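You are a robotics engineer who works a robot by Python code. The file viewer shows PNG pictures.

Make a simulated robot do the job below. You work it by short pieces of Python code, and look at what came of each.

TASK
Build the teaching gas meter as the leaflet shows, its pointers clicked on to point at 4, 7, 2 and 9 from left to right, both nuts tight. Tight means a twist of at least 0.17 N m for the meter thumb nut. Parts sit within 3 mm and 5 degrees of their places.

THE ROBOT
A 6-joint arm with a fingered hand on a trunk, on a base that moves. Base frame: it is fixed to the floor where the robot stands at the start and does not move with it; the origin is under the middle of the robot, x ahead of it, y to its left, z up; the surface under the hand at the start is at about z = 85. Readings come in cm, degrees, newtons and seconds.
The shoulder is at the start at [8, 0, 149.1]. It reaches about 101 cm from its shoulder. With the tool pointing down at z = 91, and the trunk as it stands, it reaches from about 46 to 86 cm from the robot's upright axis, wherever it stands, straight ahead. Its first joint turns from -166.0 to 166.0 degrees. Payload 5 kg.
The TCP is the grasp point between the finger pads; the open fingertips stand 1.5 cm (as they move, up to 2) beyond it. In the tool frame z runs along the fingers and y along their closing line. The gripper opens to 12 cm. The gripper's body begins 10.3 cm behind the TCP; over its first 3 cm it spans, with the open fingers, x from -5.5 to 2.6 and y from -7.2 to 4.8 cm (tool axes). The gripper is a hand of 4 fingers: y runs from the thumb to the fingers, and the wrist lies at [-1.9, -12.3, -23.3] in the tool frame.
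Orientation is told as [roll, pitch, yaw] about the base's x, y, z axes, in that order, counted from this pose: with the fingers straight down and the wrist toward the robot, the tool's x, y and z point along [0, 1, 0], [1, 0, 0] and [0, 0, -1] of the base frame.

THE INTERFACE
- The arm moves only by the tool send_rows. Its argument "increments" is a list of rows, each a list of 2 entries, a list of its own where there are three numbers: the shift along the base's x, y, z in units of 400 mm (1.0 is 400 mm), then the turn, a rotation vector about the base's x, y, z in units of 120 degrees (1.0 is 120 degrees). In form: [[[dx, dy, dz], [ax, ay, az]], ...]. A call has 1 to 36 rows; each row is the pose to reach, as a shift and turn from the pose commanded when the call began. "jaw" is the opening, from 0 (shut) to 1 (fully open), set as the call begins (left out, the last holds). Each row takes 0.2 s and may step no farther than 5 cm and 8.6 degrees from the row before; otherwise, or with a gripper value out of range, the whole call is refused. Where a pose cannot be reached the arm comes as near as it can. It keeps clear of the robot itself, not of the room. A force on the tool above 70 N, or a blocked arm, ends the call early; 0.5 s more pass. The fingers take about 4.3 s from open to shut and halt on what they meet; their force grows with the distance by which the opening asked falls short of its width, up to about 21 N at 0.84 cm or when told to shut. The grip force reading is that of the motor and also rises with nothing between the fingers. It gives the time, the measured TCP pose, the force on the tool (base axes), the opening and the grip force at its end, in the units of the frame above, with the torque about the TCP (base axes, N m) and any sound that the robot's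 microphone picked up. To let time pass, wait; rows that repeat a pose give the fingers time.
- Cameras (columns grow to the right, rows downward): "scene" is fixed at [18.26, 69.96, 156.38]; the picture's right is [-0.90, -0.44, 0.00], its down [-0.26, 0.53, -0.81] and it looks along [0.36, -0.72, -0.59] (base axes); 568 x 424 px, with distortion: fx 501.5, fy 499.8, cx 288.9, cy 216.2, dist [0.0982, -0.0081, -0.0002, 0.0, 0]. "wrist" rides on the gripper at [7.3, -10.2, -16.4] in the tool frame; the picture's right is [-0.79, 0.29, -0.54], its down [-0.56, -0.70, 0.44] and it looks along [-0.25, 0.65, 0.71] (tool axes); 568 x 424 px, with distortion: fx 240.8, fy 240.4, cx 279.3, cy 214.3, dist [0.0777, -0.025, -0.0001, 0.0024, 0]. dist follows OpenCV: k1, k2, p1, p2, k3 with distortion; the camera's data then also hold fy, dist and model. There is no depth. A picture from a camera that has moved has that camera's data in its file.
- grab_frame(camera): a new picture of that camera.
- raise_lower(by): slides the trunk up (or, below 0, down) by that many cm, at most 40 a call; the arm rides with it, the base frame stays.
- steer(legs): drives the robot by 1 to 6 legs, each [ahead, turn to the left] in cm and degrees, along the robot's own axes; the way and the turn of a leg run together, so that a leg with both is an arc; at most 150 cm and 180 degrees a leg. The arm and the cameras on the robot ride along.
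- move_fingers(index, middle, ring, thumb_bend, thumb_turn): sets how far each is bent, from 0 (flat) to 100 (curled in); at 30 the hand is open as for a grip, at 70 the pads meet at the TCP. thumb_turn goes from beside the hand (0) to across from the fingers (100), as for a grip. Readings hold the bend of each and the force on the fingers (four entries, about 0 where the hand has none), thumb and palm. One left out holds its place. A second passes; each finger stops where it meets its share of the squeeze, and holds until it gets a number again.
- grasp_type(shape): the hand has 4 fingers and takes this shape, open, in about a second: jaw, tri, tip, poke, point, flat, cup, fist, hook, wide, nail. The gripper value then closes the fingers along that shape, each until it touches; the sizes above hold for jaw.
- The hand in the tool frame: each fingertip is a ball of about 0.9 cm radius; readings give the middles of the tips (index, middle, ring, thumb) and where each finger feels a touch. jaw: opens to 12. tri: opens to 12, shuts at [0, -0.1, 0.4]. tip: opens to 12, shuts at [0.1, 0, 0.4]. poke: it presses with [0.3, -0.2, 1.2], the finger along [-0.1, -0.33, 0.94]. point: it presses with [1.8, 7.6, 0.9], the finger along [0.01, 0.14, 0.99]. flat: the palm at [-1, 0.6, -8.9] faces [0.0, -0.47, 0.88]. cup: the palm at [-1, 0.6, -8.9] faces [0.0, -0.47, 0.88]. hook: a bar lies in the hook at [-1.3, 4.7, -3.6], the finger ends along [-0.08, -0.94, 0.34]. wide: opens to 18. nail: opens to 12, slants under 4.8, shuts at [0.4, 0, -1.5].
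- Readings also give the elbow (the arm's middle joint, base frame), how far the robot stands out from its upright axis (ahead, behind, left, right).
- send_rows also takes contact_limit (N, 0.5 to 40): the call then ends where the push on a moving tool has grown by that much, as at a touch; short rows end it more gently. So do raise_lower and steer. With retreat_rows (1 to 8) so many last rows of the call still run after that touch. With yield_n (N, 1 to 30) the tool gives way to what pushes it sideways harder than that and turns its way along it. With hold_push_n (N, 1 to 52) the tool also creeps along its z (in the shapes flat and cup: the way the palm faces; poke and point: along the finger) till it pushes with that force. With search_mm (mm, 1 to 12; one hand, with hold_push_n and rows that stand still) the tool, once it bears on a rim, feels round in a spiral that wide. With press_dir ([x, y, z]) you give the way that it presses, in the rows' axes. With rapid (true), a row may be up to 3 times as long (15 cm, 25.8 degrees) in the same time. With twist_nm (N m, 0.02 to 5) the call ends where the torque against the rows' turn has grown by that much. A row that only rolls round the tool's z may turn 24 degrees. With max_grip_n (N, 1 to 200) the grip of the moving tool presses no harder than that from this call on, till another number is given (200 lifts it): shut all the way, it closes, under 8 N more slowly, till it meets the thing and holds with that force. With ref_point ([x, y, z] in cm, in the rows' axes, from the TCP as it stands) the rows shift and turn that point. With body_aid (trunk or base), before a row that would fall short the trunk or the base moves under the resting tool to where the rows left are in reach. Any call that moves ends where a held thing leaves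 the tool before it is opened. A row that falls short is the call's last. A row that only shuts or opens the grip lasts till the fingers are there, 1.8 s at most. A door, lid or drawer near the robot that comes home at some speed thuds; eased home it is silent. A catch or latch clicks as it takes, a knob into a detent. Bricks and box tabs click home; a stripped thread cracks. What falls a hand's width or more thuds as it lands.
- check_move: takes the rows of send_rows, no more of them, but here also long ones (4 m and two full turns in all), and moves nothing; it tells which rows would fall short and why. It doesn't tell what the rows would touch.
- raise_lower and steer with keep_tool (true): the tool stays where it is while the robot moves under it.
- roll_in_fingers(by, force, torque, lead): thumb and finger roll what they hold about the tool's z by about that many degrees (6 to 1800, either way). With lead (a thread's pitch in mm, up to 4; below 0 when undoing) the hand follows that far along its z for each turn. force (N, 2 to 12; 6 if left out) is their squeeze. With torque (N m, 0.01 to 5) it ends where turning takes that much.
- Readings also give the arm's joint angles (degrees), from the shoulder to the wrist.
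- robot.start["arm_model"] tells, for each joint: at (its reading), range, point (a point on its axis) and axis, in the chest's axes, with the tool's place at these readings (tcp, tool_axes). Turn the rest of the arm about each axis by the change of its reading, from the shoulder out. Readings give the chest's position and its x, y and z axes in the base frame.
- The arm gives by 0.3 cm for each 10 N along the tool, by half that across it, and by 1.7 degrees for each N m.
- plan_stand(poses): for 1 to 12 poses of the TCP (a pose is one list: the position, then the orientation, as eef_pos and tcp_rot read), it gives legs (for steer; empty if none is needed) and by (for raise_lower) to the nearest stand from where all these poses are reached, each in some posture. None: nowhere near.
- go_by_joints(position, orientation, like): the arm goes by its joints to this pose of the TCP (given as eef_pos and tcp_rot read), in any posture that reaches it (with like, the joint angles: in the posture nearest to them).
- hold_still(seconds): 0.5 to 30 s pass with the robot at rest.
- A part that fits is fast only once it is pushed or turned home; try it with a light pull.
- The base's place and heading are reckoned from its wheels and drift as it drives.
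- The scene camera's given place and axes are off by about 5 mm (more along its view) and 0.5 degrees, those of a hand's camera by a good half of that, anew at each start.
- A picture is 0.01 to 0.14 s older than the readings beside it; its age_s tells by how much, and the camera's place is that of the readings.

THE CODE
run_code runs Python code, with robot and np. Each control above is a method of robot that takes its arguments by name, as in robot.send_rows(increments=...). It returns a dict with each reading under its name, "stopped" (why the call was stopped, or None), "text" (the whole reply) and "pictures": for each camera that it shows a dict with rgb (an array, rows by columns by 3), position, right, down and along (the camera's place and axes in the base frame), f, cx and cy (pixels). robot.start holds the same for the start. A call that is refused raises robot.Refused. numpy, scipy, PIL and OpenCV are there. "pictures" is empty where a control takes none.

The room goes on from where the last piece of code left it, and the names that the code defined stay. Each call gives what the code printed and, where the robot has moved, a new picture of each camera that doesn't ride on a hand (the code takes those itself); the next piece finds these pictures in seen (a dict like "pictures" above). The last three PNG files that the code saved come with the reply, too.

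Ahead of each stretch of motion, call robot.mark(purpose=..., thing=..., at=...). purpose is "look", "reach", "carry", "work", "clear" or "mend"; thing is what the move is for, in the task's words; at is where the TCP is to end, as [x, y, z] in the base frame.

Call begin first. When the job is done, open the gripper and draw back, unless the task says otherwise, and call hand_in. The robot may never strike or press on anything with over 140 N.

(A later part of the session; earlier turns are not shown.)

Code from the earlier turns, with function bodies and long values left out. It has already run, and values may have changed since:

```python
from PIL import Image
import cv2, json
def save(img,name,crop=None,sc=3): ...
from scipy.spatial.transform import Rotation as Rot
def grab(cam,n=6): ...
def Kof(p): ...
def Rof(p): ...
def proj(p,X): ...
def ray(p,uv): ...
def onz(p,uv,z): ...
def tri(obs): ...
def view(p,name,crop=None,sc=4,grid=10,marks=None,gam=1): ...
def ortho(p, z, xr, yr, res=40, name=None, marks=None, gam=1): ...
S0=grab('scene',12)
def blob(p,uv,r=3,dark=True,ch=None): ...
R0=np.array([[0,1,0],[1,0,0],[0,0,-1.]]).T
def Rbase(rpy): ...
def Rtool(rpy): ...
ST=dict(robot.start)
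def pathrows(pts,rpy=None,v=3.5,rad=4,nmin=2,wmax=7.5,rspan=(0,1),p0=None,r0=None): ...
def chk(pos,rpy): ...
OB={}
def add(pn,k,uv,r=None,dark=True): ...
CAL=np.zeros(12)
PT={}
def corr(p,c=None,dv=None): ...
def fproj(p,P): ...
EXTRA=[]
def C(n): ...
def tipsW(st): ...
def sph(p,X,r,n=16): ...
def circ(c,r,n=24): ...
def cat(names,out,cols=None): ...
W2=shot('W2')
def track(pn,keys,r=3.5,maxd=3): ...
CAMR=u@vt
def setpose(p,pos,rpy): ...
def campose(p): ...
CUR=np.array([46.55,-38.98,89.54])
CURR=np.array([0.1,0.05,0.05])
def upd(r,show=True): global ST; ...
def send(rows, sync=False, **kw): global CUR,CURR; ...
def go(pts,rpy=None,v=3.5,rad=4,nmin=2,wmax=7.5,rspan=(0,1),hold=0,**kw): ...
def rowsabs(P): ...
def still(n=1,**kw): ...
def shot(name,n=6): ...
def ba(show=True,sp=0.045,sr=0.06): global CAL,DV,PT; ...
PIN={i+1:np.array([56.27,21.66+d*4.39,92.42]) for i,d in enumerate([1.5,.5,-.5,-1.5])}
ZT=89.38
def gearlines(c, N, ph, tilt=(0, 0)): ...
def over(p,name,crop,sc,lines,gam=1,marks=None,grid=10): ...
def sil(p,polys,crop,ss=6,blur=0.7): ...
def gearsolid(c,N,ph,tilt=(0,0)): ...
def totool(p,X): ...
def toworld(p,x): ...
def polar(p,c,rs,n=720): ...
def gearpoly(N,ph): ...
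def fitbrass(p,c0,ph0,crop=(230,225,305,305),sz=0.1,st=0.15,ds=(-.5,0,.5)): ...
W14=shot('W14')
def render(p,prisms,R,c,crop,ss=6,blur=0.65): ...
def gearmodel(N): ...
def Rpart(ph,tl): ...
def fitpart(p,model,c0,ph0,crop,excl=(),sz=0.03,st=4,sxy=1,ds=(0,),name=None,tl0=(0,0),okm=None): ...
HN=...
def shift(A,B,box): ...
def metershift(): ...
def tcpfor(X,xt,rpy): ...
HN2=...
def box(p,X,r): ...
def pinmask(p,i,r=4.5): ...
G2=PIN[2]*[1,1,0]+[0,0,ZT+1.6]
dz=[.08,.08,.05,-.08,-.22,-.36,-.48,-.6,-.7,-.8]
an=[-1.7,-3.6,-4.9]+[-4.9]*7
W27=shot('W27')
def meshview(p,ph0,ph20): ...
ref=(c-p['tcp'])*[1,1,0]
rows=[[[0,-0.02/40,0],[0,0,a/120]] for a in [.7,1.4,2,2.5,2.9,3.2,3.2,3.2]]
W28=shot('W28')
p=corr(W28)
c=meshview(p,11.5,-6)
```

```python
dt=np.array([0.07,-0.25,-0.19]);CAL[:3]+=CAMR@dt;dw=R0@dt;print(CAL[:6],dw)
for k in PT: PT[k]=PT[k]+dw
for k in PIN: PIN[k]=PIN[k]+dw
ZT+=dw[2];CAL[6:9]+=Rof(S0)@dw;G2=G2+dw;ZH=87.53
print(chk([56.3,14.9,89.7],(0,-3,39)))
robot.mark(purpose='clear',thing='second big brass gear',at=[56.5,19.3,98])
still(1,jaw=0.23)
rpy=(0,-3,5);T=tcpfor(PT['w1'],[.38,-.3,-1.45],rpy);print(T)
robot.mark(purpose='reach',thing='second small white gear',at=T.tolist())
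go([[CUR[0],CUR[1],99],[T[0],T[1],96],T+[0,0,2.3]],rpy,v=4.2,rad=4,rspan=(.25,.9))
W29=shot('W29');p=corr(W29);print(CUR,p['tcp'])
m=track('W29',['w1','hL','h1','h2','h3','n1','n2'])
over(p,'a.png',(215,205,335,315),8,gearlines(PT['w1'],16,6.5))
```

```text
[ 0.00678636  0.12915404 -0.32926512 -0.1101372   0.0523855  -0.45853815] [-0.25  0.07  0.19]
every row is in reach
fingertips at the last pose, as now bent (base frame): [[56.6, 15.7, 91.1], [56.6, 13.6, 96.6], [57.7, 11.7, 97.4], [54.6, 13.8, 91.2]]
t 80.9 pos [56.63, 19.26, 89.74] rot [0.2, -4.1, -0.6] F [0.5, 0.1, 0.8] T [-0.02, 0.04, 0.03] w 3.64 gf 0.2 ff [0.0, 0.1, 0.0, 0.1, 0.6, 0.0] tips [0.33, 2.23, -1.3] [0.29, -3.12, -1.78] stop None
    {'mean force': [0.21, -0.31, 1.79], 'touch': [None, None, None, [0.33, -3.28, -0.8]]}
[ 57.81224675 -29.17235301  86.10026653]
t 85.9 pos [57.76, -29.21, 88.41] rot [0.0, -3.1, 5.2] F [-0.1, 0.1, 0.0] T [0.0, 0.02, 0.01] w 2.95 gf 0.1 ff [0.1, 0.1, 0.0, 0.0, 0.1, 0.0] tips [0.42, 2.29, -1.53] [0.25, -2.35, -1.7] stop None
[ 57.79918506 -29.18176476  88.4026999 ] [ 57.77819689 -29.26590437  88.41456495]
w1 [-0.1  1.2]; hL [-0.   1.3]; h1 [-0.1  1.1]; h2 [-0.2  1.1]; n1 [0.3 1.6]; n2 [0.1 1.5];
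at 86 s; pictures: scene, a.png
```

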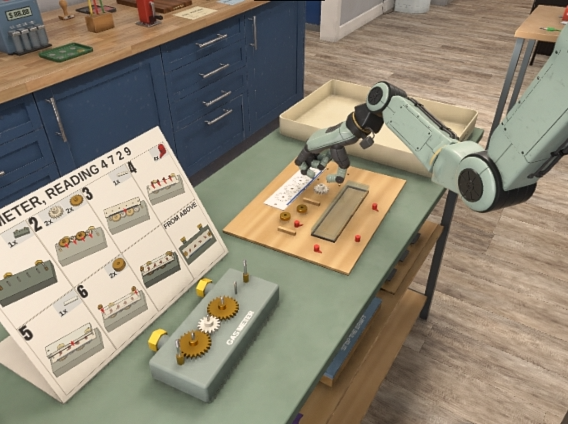

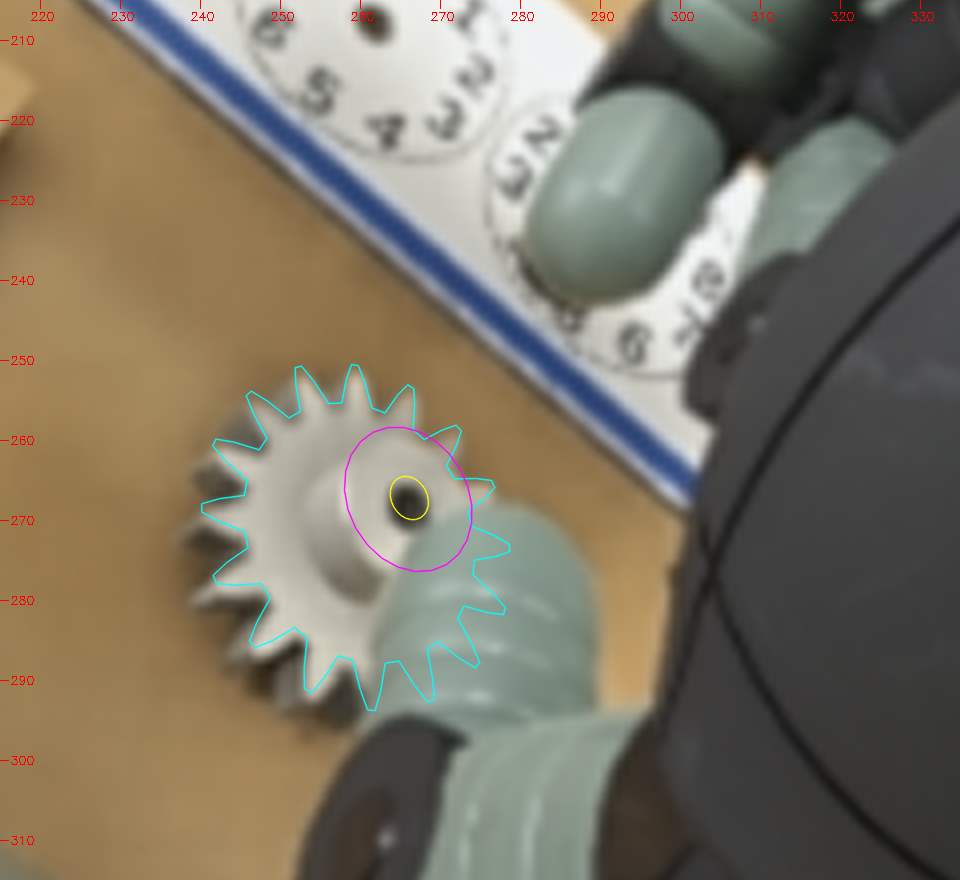

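```python
rpy=(0,-3,50);g=onz(p,OB[('W29','w1')],ZH)[0];g=(g+PT['w1'])/2;T=tcpfor(g,[.38,-.3,-1.47],rpy);print(g,T)
print(chk(T,rpy))
go(T+[0,0,1.5],rpy,v=1)
W30=shot('W30');p=corr(W30);print(CUR,p['tcp'])
m=track('W30',['w1','hL','h1','n1','n2'],maxd=5)
view(p,'a.png',None,2.2,grid=20,marks=m)
print(onz(p,OB[('W30','w1')],ZH))
```

```text
[ 57.354119   -28.84451001  87.53128928] [ 57.88724002 -28.80033616  86.07900466]
every row is in reach
fingertips at the last pose, as now bent (base frame): [[59.0, -26.8, 87.7], [58.2, -30.1, 91.7], [59.6, -31.9, 92.6], [56.1, -30.5, 87.7]]
t 88.1 pos [57.88, -28.74, 87.62] rot [-0.1, -3.0, 50.3] F [0.0, -0.2, 0.3] T [0.03, 0.01, 0.01] w 2.95 gf 0.0 ff [0.0, 0.0, 0.1, 0.0, 0.0, 0.0] tips [0.42, 2.29, -1.53] [0.25, -2.35, -1.7] stop None
[ 57.88543002 -28.78525212  87.58925349] [ 57.86373229 -28.86646024  87.61706134]
w1 [-0.4 -0.1]; hL [-0.4 -0.2]; n1 [-0.2 -0.3]; n2 [-0.3 -0.1]; 
[[ 57.37058759 -28.81160782  87.53      ]]
at 88 s; pictures: scene, a.png
```

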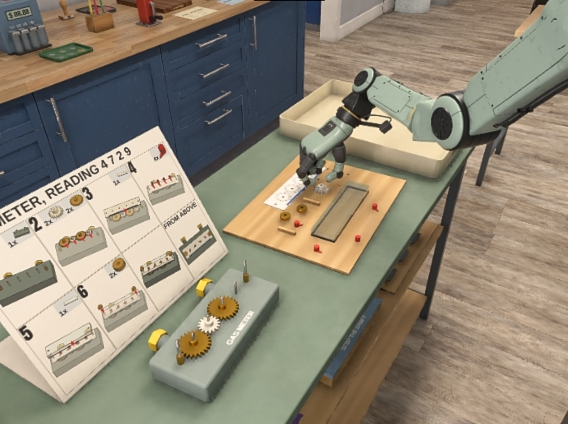

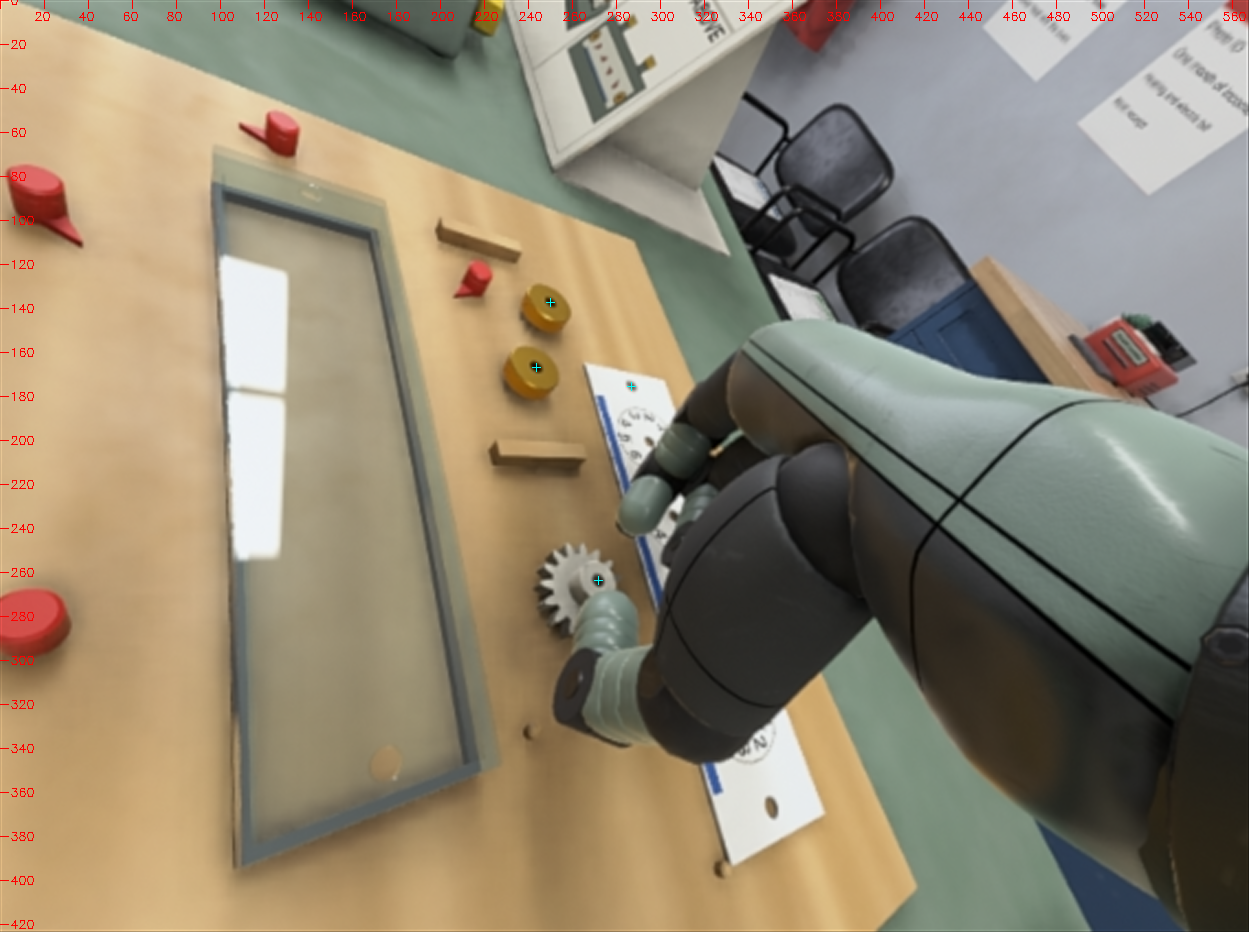

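```python
m=track('W30',['hR'],maxd=5)
go(T+[0,.03,0],rpy,v=1.0)
still(2,jaw=0,max_grip_n=9,hold_push_n=3)
W31=shot('W31');zt=ZH-W31['tcp'][2];print(zt)
robot.mark(purpose='carry',thing='second small white gear',at=[56.5,15,89.7])
send(rowsabs([CUR+[0,0,d] for d in(0.25,0.7,1.4,2.2,3.0,3.7,4.2,4.5)]))
W32=shot('W32');p=corr(W32)
c,ph,tl,co=fitpart(p,gearmodel(16),toworld(p,[.38,-.35,-zt+.02]),6.5,(245,233,300,290),HN2+[[[258,220],[280,220],[280,248],[266,240]]],name='a.png',sz=0.02)
print(totool(p,c),ph,tl,co,totool(p,c+Rpart(ph,tl)@[0,0,-1.6]))
```

```text
hR [-0.8  0.1]; 
t 89.0 pos [57.92, -28.82, 85.99] rot [-0.1, -3.0, 50.1] F [-0.1, -0.2, 0.0] T [0.05, 0.01, -0.01] w 2.95 gf 0.0 ff [0.0, 0.0, 0.1, 0.0, 0.1, 0.1] tips [0.42, 2.29, -1.53] [0.25, -2.35, -1.7] stop None
t 91.1 pos [57.93, -28.91, 85.93] rot [-0.2, -3.0, 50.0] F [1.1, -0.5, 3.7] T [0.03, 0.01, -0.02] w 1.05 gf 8.6 ff [8.7, 0.1, 0.0, 0.0, 9.8, 0.0] tips [0.52, 1.2, -1.45] [0.27, -1.72, -1.67] stop None
    {'mean force': [-0.32, -0.44, 3.96], 'touch': [[0.64, 0.62, -1.31], None, None, [0.39, -1.06, -1.48]]}
1.5456915297780398
t 93.0 pos [57.77, -28.93, 90.27] rot [-0.1, -2.9, 50.2] F [0.7, 0.9, 0.6] T [0.0, 0.04, 0.02] w 0.94 gf 9.2 ff [7.3, 0.0, 0.1, 0.0, 7.2, 0.0] tips [0.52, 1.2, -1.45] [0.27, -1.72, -1.67] stop None
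    {'touch': [[0.46, 0.6, -1.47], None, None, [0.39, -0.99, -1.56]]}
[ 0.45060198 -0.20479776 -1.49518007] 7.813492559035238 [0.41264798 1.99502895] 176.48475074174735 [ 0.50282228 -0.31285826  0.10031232]
at 93 s; pictures: scene, a.png
```

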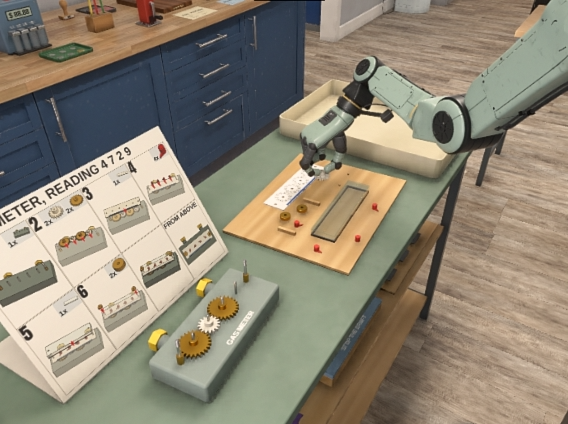

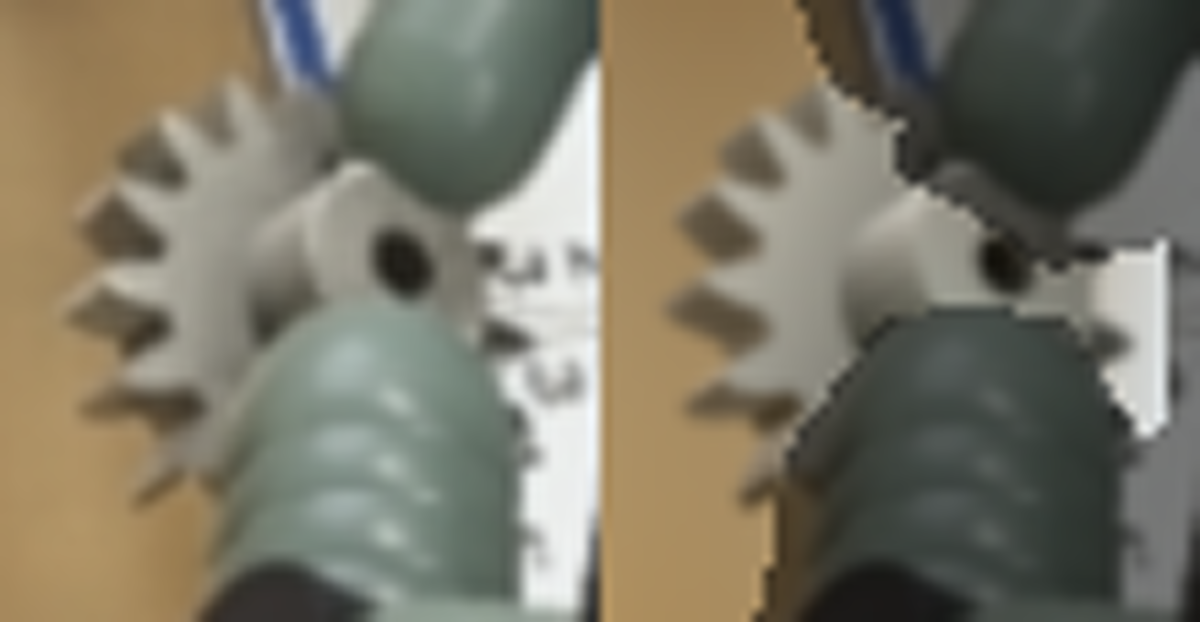

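```python
rpy=(-1,-3.5,38);T=tcpfor(PIN[4]+[0,0,.5],[.5,-.31,.1],rpy);print(T)
go([[57.5,-23,98],[T[0],T[1]+.5,98.5],[T[0],T[1],95],T],rpy,v=4,rad=4)
W33=shot('W33');p=corr(W33)
c,ph,tl,co=fitpart(p,gearmodel(16),toworld(p,[.45,-.2,-1.5]),-4.4,(245,233,297,290),HN,name='a.png',sz=0.02)
bt=c+Rpart(ph,tl)@[0,0,-1.6];print(totool(p,c),ph,tl,bt,PIN[4]-bt)
G3=PIN[3]*[1,1,0]+[0,0,ZT+1.6]
c3,ph3,tl3,_=fitpart(p,gearmodel(24),G3,10.6,box(p,G3-[0,0,1],33),[pinmask(p,3),fproj(p,circ(G2-[0,0,1],2.2)),fproj(p,circ(c-[0,0,1.3],2.4))],name='b.png',sz=.01);print(c3-G3,ph3,tl3)
view(p,'c.png',(160,120,340,300),6,marks=fproj(p,[PT['sL'],PT['kL'],PIN[1],PIN[2],PIN[3]]),grid=5)
```

```text
[56.56530732 14.93884305 93.23743325]
t 97.5 pos [56.61, 15.11, 93.17] rot [-0.8, -3.5, 37.7] F [-0.3, -0.2, 0.1] T [-0.03, -0.01, 0.01] w 0.94 gf 9.2 ff [7.3, 0.0, 0.0, 0.0, 7.1, 0.1] tips [0.52, 1.2, -1.45] [0.4, -1.82, -1.75] stop None
    {'touch': [[0.45, 0.47, -1.41], None, None, [0.5, -1.14, -1.51]]}
[ 0.5130217  -0.29487836 -1.51665451] 3.6114929558563382 [ 1.31072139 -9.33789321] [56.19937665 15.28811879 93.15621219] [-0.17937665 -0.14311879 -0.54621219]
[0.03939686 0.06558722 0.00190782] 10.77297838859166 [-0.06869878  0.98075857]
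at 97 s; pictures: scene, a.png, b.png, c.png
```

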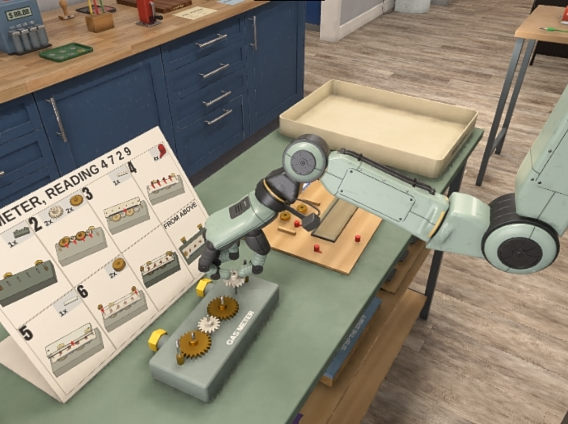

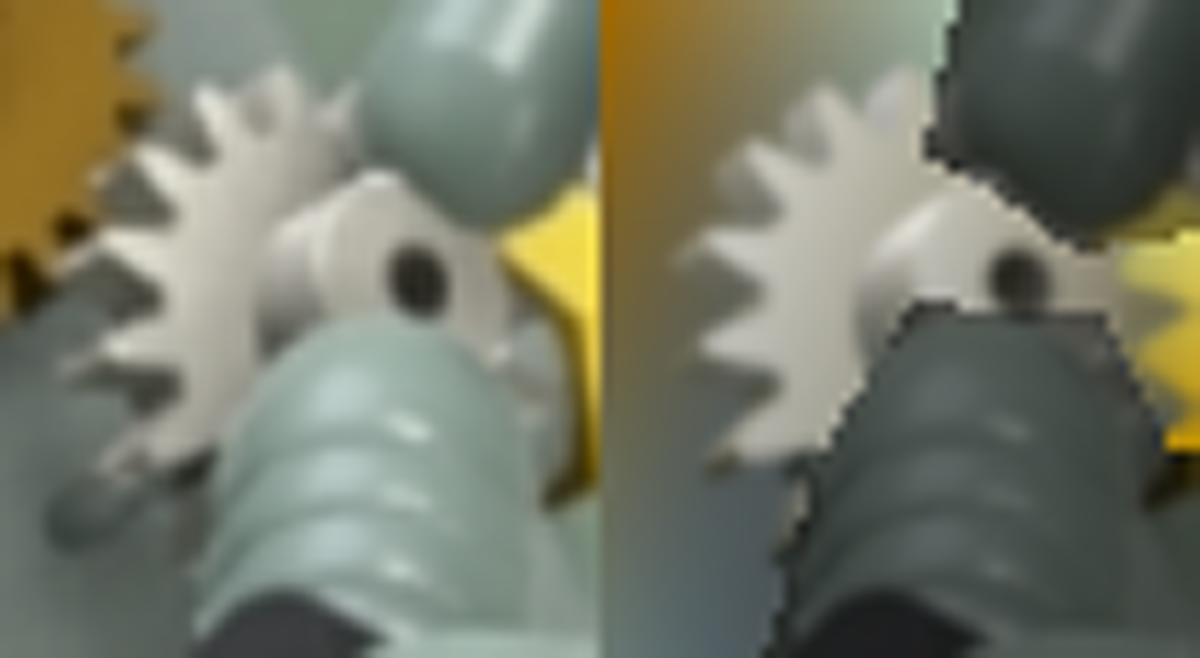

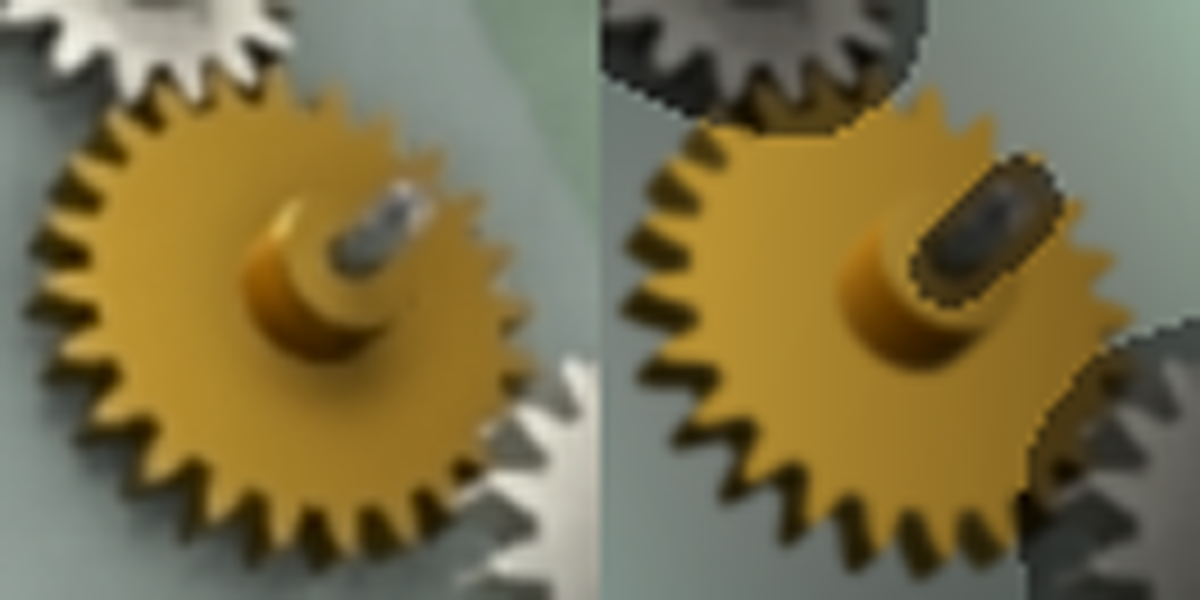

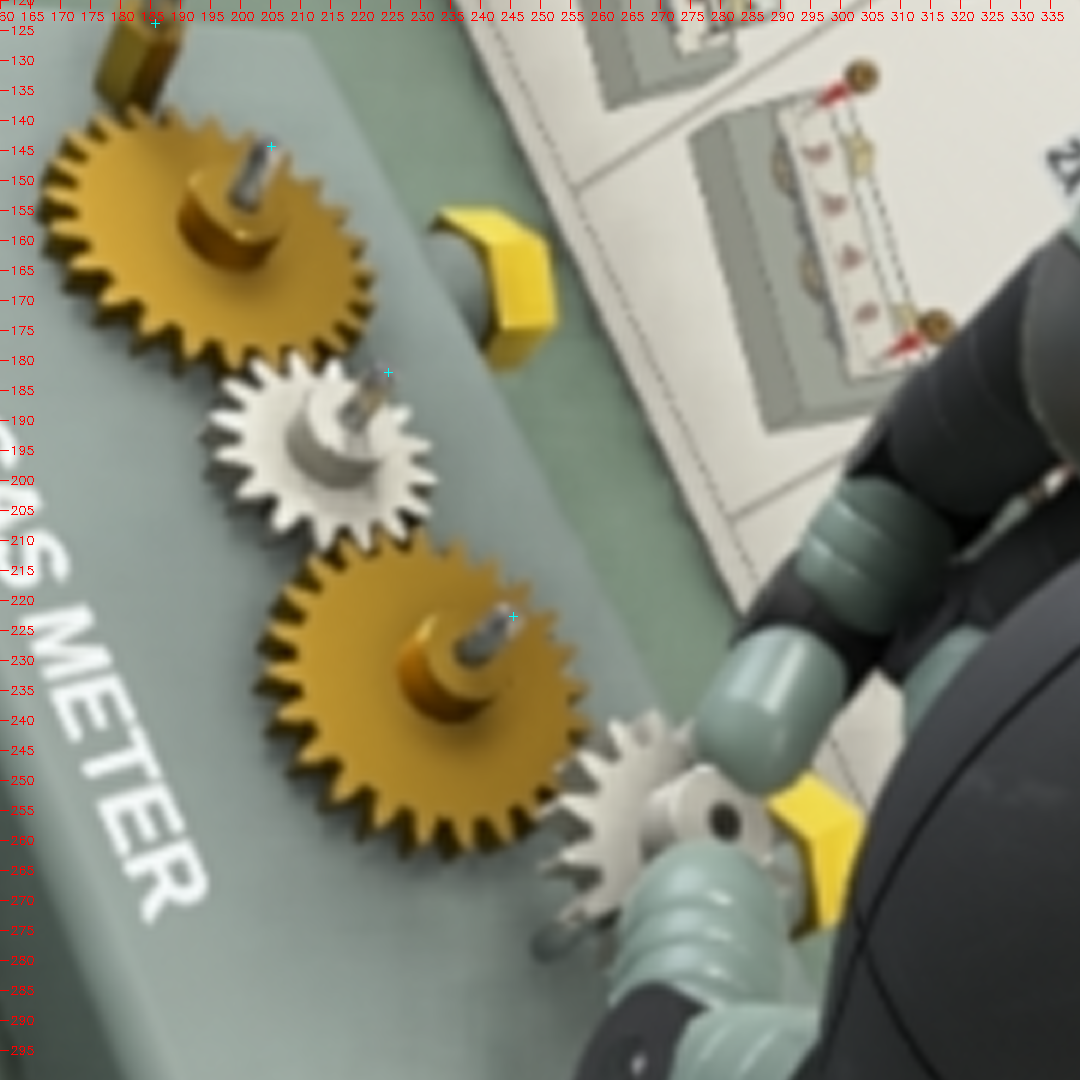

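```python
I=p['rgb'];okm=cv2.erode(((I[:,:,0]-I[:,:,2])<22).astype(np.uint8),np.ones((3,3)))>0
c,ph,tl,co=fitpart(p,gearmodel(16),toworld(p,[.45,-.2,-1.5]),3,(245,233,288,282),HN+[[[245,270],[254,272],[260,278],[255,285],[245,285]]],name='a.png',sz=0.02,okm=okm,st=3)
bt=c+Rpart(ph,tl)@[0,0,-1.6];print(totool(p,c),ph,tl,bt,PIN[4]-bt)
over(p,'t0.png',(240,230,300,290),10,gearlines(c,16,ph,tl),marks=fproj(p,[PIN[4]*[1,1,0]+[0,0,ZT]]));view(W32,'t1.png',(240,230,300,290),10);cat(['t0.png','t1.png'],'b.png')
```

```text
[ 0.50014473 -0.24044607 -1.48472064] 7.1263333252324506 [ 2.86858678 -3.88890522] [56.10084941 15.35559598 93.11179655] [-0.08084941 -0.21059598 -0.50179655]
at 97 s; pictures: a.png, b.png
```

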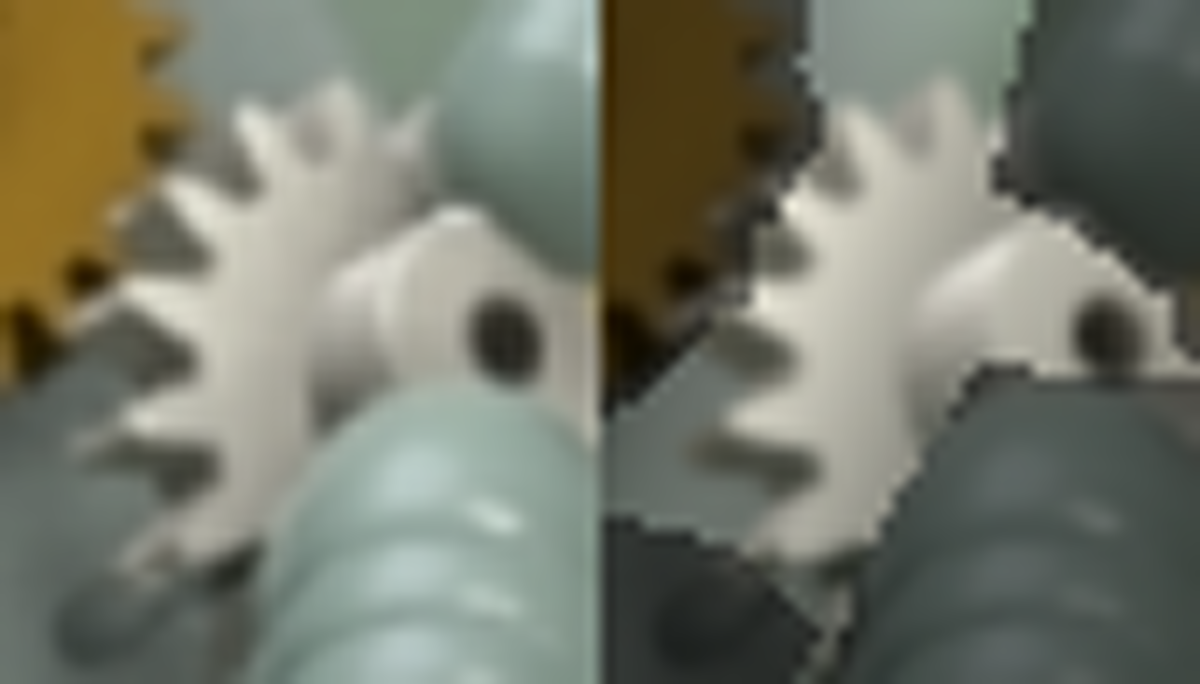

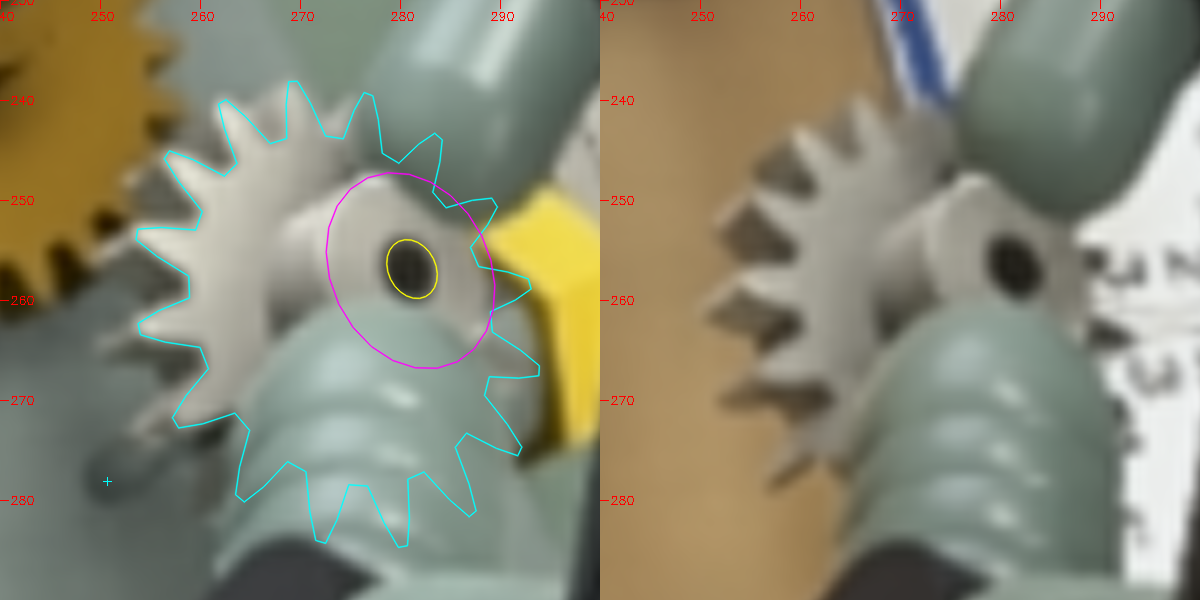

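```python
def about(X,p,shift,rv,**kw):
    # turn about world point X (as seen in picture p) and shift it
    Rr=Rot.from_rotvec(rv,degrees=True);off=np.array(X)-p['tcp']
    return go(CUR+off+shift-Rr.apply(off),(Rr*Rbase(CURR)).as_euler('xyz',degrees=True),**kw)
about(bt,p,np.array([-.07,-.16,-.2]),[-1.3,1.8,10.7],wmax=5)
W34=shot('W34');p=corr(W34)
I=p['rgb'];okm=cv2.erode(((I[:,:,0]-I[:,:,2])<26).astype(np.uint8),np.ones((2,2)))>0
c,ph,tl,co=fitpart(p,gearmodel(16),toworld(p,[.5,-.24,-1.49]),17.8,(245,233,288,282),HN+[[[245,270],[254,272],[260,278],[255,285],[245,285]]],sz=0.02,okm=okm,st=3,ds=(-4,4))
bt=c+Rpart(ph,tl)@[0,0,-1.6];print(totool(p,c),ph,tl,bt,PIN[4]-bt)
over(p,'a.png',(215,195,305,290),10,gearlines(c,16,ph,tl),marks=fproj(p,[PIN[4]*[1,1,0]+[0,0,ZT],PIN[3]]))
c3,ph3,tl3,_=fitpart(p,gearmodel(24),G3,10.6,box(p,G3-[0,0,1],33),[pinmask(p,3),fproj(p,circ(G2-[0,0,1],2.2)),fproj(p,circ(c-[0,0,1.3],2.4))],sz=.01);print(c3-G3,ph3,tl3)
```

```text
t 98.9 pos [56.62, 15.0, 92.97] rot [-0.9, -1.4, 48.7] F [0.6, -0.3, -0.3] T [0.0, -0.02, 0.01] w 0.94 gf 8.9 ff [7.2, 0.1, 0.1, 0.0, 7.0, 0.0] tips [0.52, 1.2, -1.45] [0.4, -1.82, -1.75] stop None
    {'touch': [[0.41, 0.52, -1.39], None, None, [0.64, -1.1, -1.52]]}
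[ 0.51174948 -0.24102326 -1.49060597] 17.33362366134472 [ 0.71709787 -2.42561736] [56.05046513 15.10718035 92.86643625] [-0.03046513  0.03781965 -0.25643625]
[0.03801242 0.03733003 0.00408142] 10.831360274870264 [0.30733549 1.0284186 ]
at 99 s; pictures: scene, a.png
```

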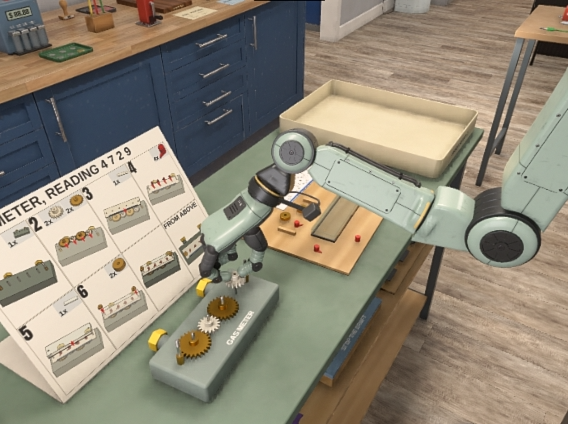

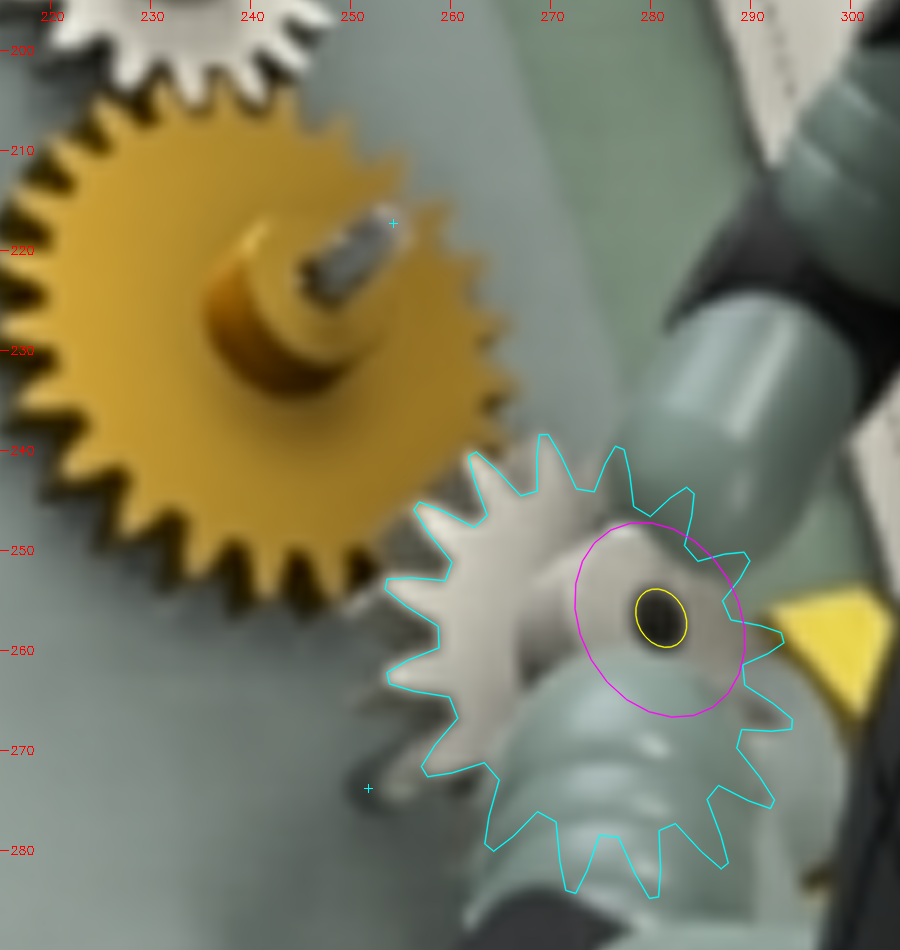

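```python
x,y,z=CUR+[-0.01,0.05,0]
zs=list(np.arange(z-0.15,92.2,-0.15))+[91.9,91.5,91.1,90.75,90.5,90.35,90.2,90.05,89.9,89.78,89.66,89.56]
send(rowsabs([(x,y,z) for z in zs]),contact_limit=3)
W35=shot('W35');p=corr(W35)
view(p,'a.png',(205,175,335,305),8,gam=.8)
```

```text
t 102.5 pos [56.66, 14.91, 89.78] rot [-0.8, -1.5, 48.7] F [0.6, -0.8, 2.3] T [-0.04, 0.03, -0.02] w 0.94 gf 9.1 ff [7.9, 0.0, 0.1, 0.1, 7.3, 0.0] tips [0.52, 1.2, -1.45] [0.32, -1.79, -1.7] stop None
    {'touch': [[0.44, 0.47, -1.37], None, None, [0.53, -1.09, -1.57]]}
at 102 s; pictures: scene, a.png
```

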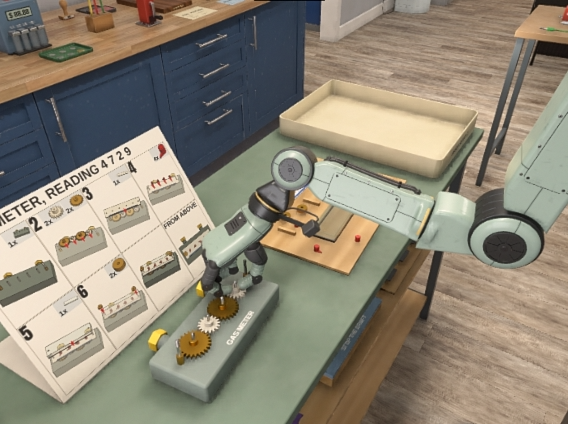

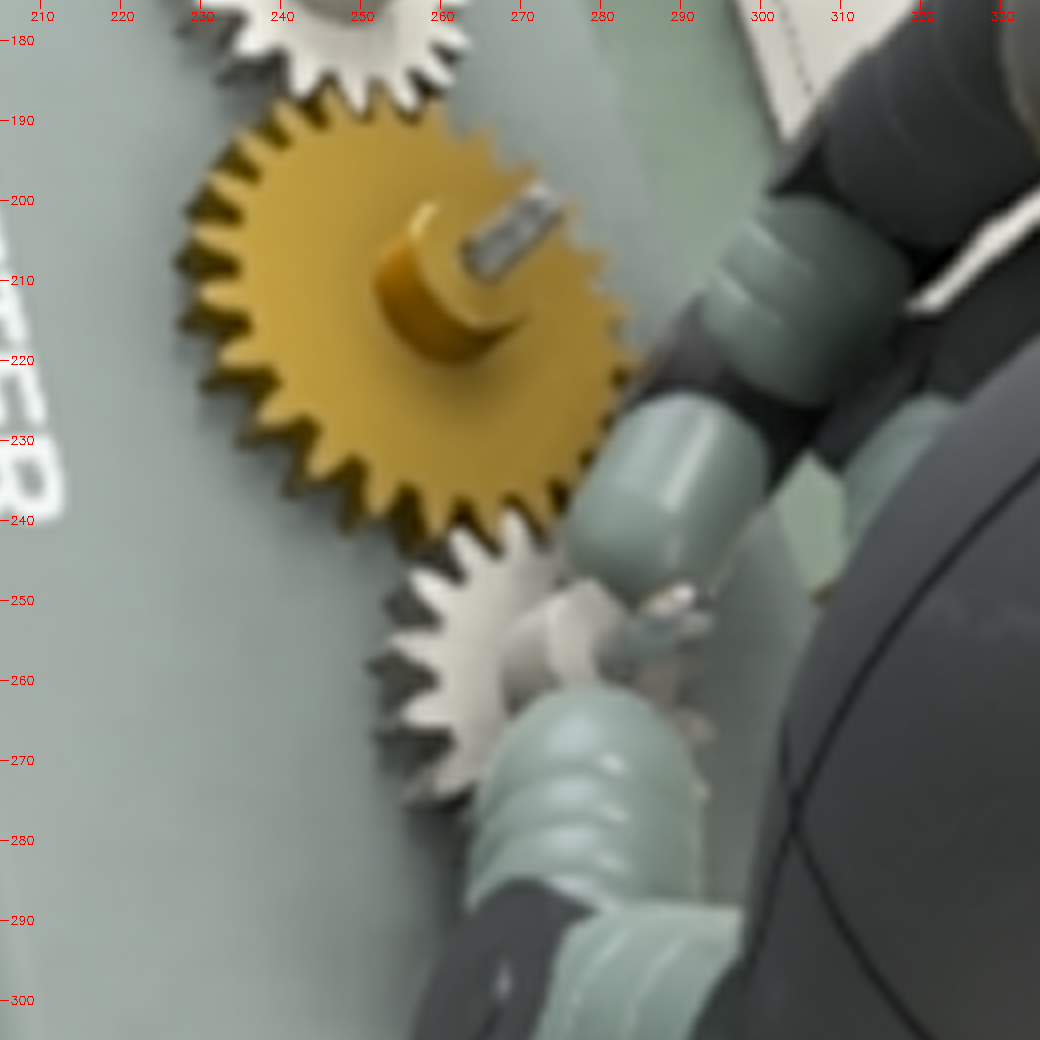

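```python
CAL0=CAL.copy()
EXTRA[:]=[lambda c,X:(c[:3]-CAL0[:3])/0.06]
for k in list(OB):
    if k[0] in('W3','W6'): del OB[k]
ba(['h','n','p','s','k','w'])
for n,f in[('W14','t0.png'),('W30','t1.png')]:
    ortho(C(n),86.2,(58.5,67.5),(-42,-32),65,f,marks=[PT['hR'],PT['h4']])
cat(['t0.png','t1.png'],'a.png')
view(W14,'t0.png',(225,205,300,275),9,grid=5);view(W2,'t1.png',(130,35,205,105),9,grid=5);cat(['t0.png','t1.png'],'b.png')
ortho(C('W1'),86.2,(58.5,69),(-42,-15),50,'c.png',marks=[PT[k] for k in PT if k[0]=='h'])
```

```text
CAL [-0.    0.13 -0.32  0.04  0.11 -0.42 -0.53 -0.02 -0.53  0.33 -0.51  0.03] sd [0.05 0.05 0.05 0.09 0.08 0.05]
{'S0': 0.21, 'W0': 0.1, 'W1': 0.1, 'W10': 0.16, 'W13': 0.19, 'W14': 0.06, 'W17': 0.2, 'W2': 0.08, 'W29': 0.06, 'W30': 0.06, 'W9': 0.21} DV rms [0.021 0.027 0.031 0.023 0.024 0.019]
h1 [ 64.44 -21.62  86.17] [0.07 0.06 0.08]
h2 [ 64.11 -25.99  86.17] [0.07 0.06 0.08]
h3 [ 63.79 -30.36  86.15] [0.08 0.06 0.09]
h4 [ 63.4  -34.74  86.2 ] [0.08 0.06 0.1 ]
hL [ 64.74 -17.93  86.15] [0.06 0.07 0.08]
hR [ 63.08 -38.4   86.28] [0.09 0.06 0.1 ]
kL [56.04 32.   91.24] [0.08 0.06 0.12]
kR [55.9  11.45 91.42] [0.08 0.1  0.13]
n1 [ 60.09 -13.9   87.16] [0.06 0.07 0.07]
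n2 [ 57.87 -18.38  87.17] [0.06 0.06 0.07]
p1 [56.01 28.29 92.54] [0.07 0.06 0.1 ]
p2 [56.02 23.91 92.5 ] [0.07 0.06 0.11]
p3 [55.99 19.53 92.55] [0.08 0.06 0.12]
p4 [55.95 15.13 92.56] [0.07 0.07 0.1 ]
sL [55.99 31.98 94.87] [0.07 0.06 0.09]
sR [55.81 11.67 95.08] [0.13 0.24 0.2 ]
w1 [ 57.32 -28.87  87.5 ] [0.06 0.06 0.08]
w2 [ 56.9  -35.97  87.53] [0.07 0.06 0.09]
at 102 s; pictures: a.png, b.png, c.png
```

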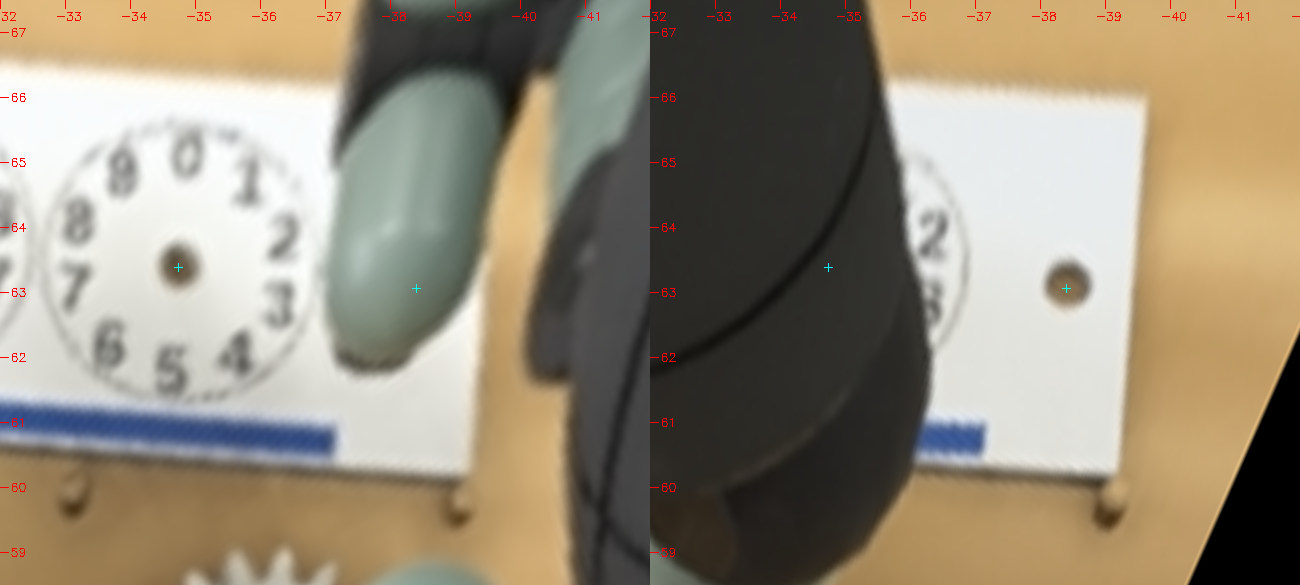

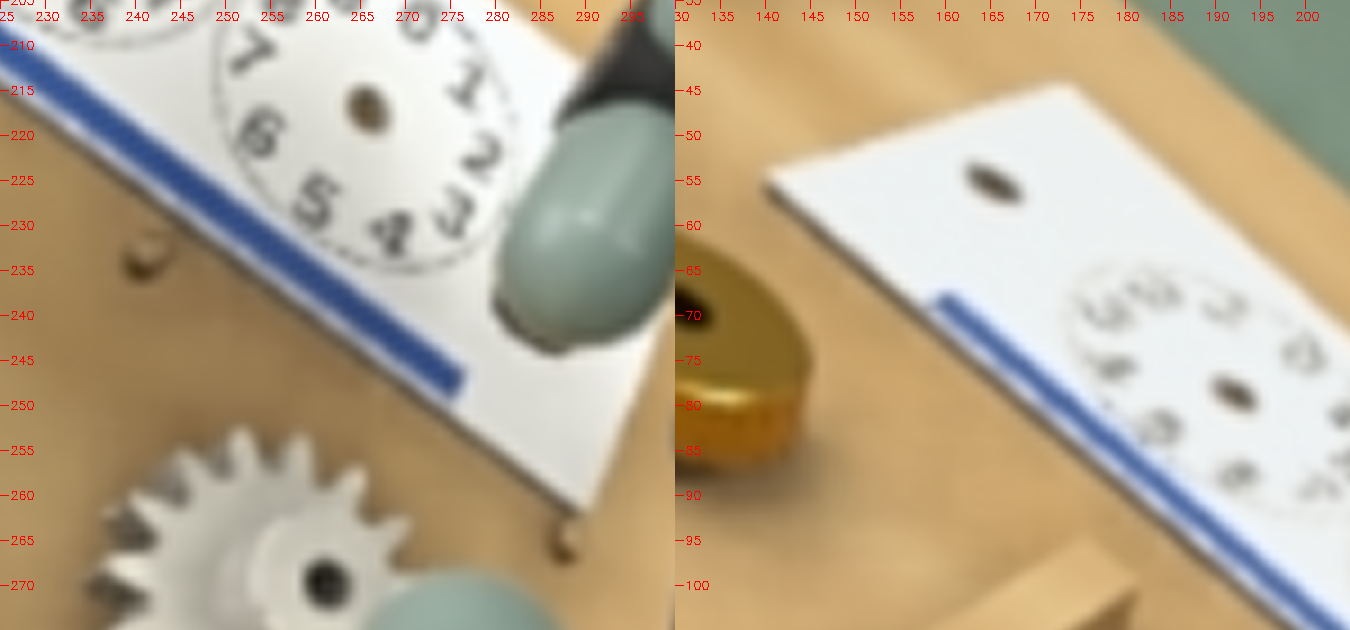

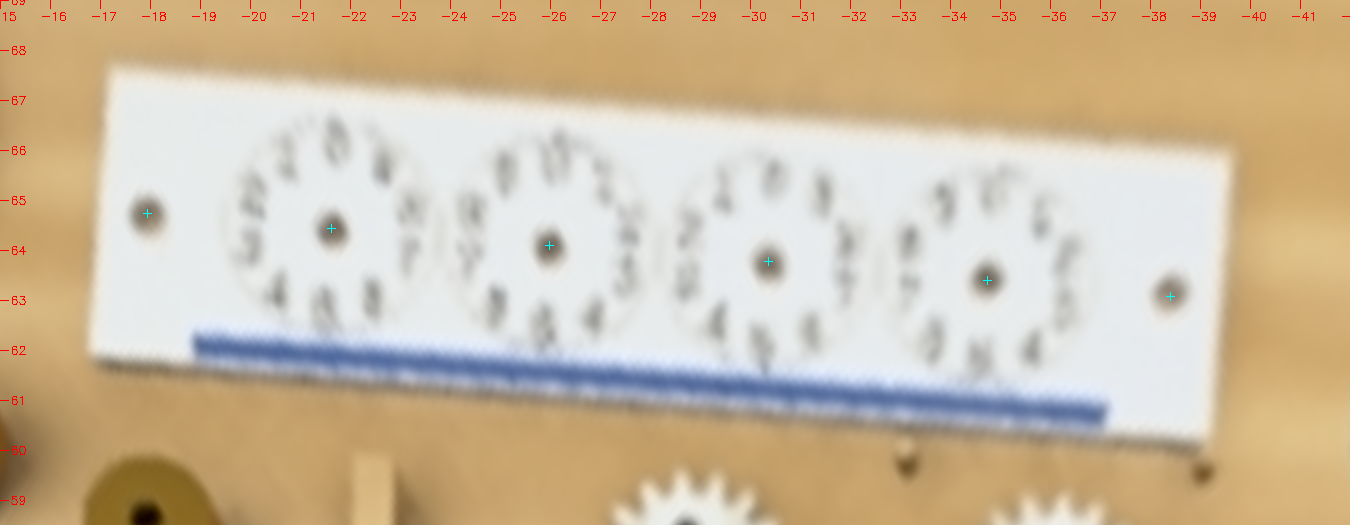

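```python
robot.mark(purpose='clear',thing='second small white gear',at=[56.6,15,97])
still(1,jaw=0.2)
go([CUR[0],CUR[1]+.3,97],None,v=3)
W36=shot('W36')
PC=np.array([63.93,-28.17,86.2]);rpy=(0,-2,-4.4);T=tcpfor(PC*[1,1,0]+[0,0,85.92],[.3,-.1,-.6],rpy);print(T)
robot.mark(purpose='reach',thing='dial plate',at=T.tolist())
go([[57,8,98.5],[T[0],T[1],95],T+[0,0,3]],rpy,v=4.2,rad=5,jaw=0.47)
W37=shot('W37');p=corr(W37);print(CUR,p['tcp'],ST['bend'])
m=track('W37',['hL','h1','h2','n1','n2'])
view(p,'a.png',(190,170,370,340),6,marks=m)
S=grab('scene',12);view(S,'b.png',(255,130,345,210),12)
view(W36,'c.png',(130,130,330,330),5)
```

```text
t 104.0 pos [56.61, 14.89, 89.78] rot [-0.8, -1.5, 48.7] F [-0.3, 0.3, 2.9] T [-0.02, 0.03, 0.02] w 3.0 gf 0.2 ff [1.5, 0.0, 0.1, 0.1, 1.7, 0.0] tips [0.36, 2.37, -1.53] [0.33, -2.47, -1.57] stop None
    {'mean force': [0.01, -0.06, 1.93], 'touch': [[0.84, 1.98, -0.5], None, None, [-0.07, -1.9, -0.76]]}
t 105.2 pos [56.56, 15.36, 97.02] rot [-0.9, -1.5, 48.7] F [0.2, 0.8, 0.4] T [-0.04, -0.01, 0.0] w 2.49 gf 0.0 ff [0.1, 0.0, 0.0, 0.0, 0.1, 0.1] tips [0.48, 2.2, -1.33] [0.26, -2.24, -1.53] stop None
[ 64.02750681 -28.47838953  85.32385545]
t 109.1 pos [63.85, -28.43, 88.26] rot [0.1, -1.7, -4.5] F [-0.3, -0.7, 0.2] T [0.02, 0.02, -0.01] w 5.57 gf 0.0 ff [0.1, 0.0, 0.1, 0.1, 0.0, 0.0] tips [0.14, 3.7, -0.9] [0.11, -3.85, -0.91] stop None
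[ 63.98313011 -28.46629215  88.30789159] [ 63.85355864 -28.51378944  88.2576537 ] [57.0, 93.0, 95.0, 41.0, 100.0]
hL [-0.9  1.5]; h1 [-0.7  1.4]; h2 [-0.7  1.4]; n1 [-0.7  2.3]; n2 [-0.9  1.9];
at 109 s; pictures: scene, a.png, b.png, c.png
```

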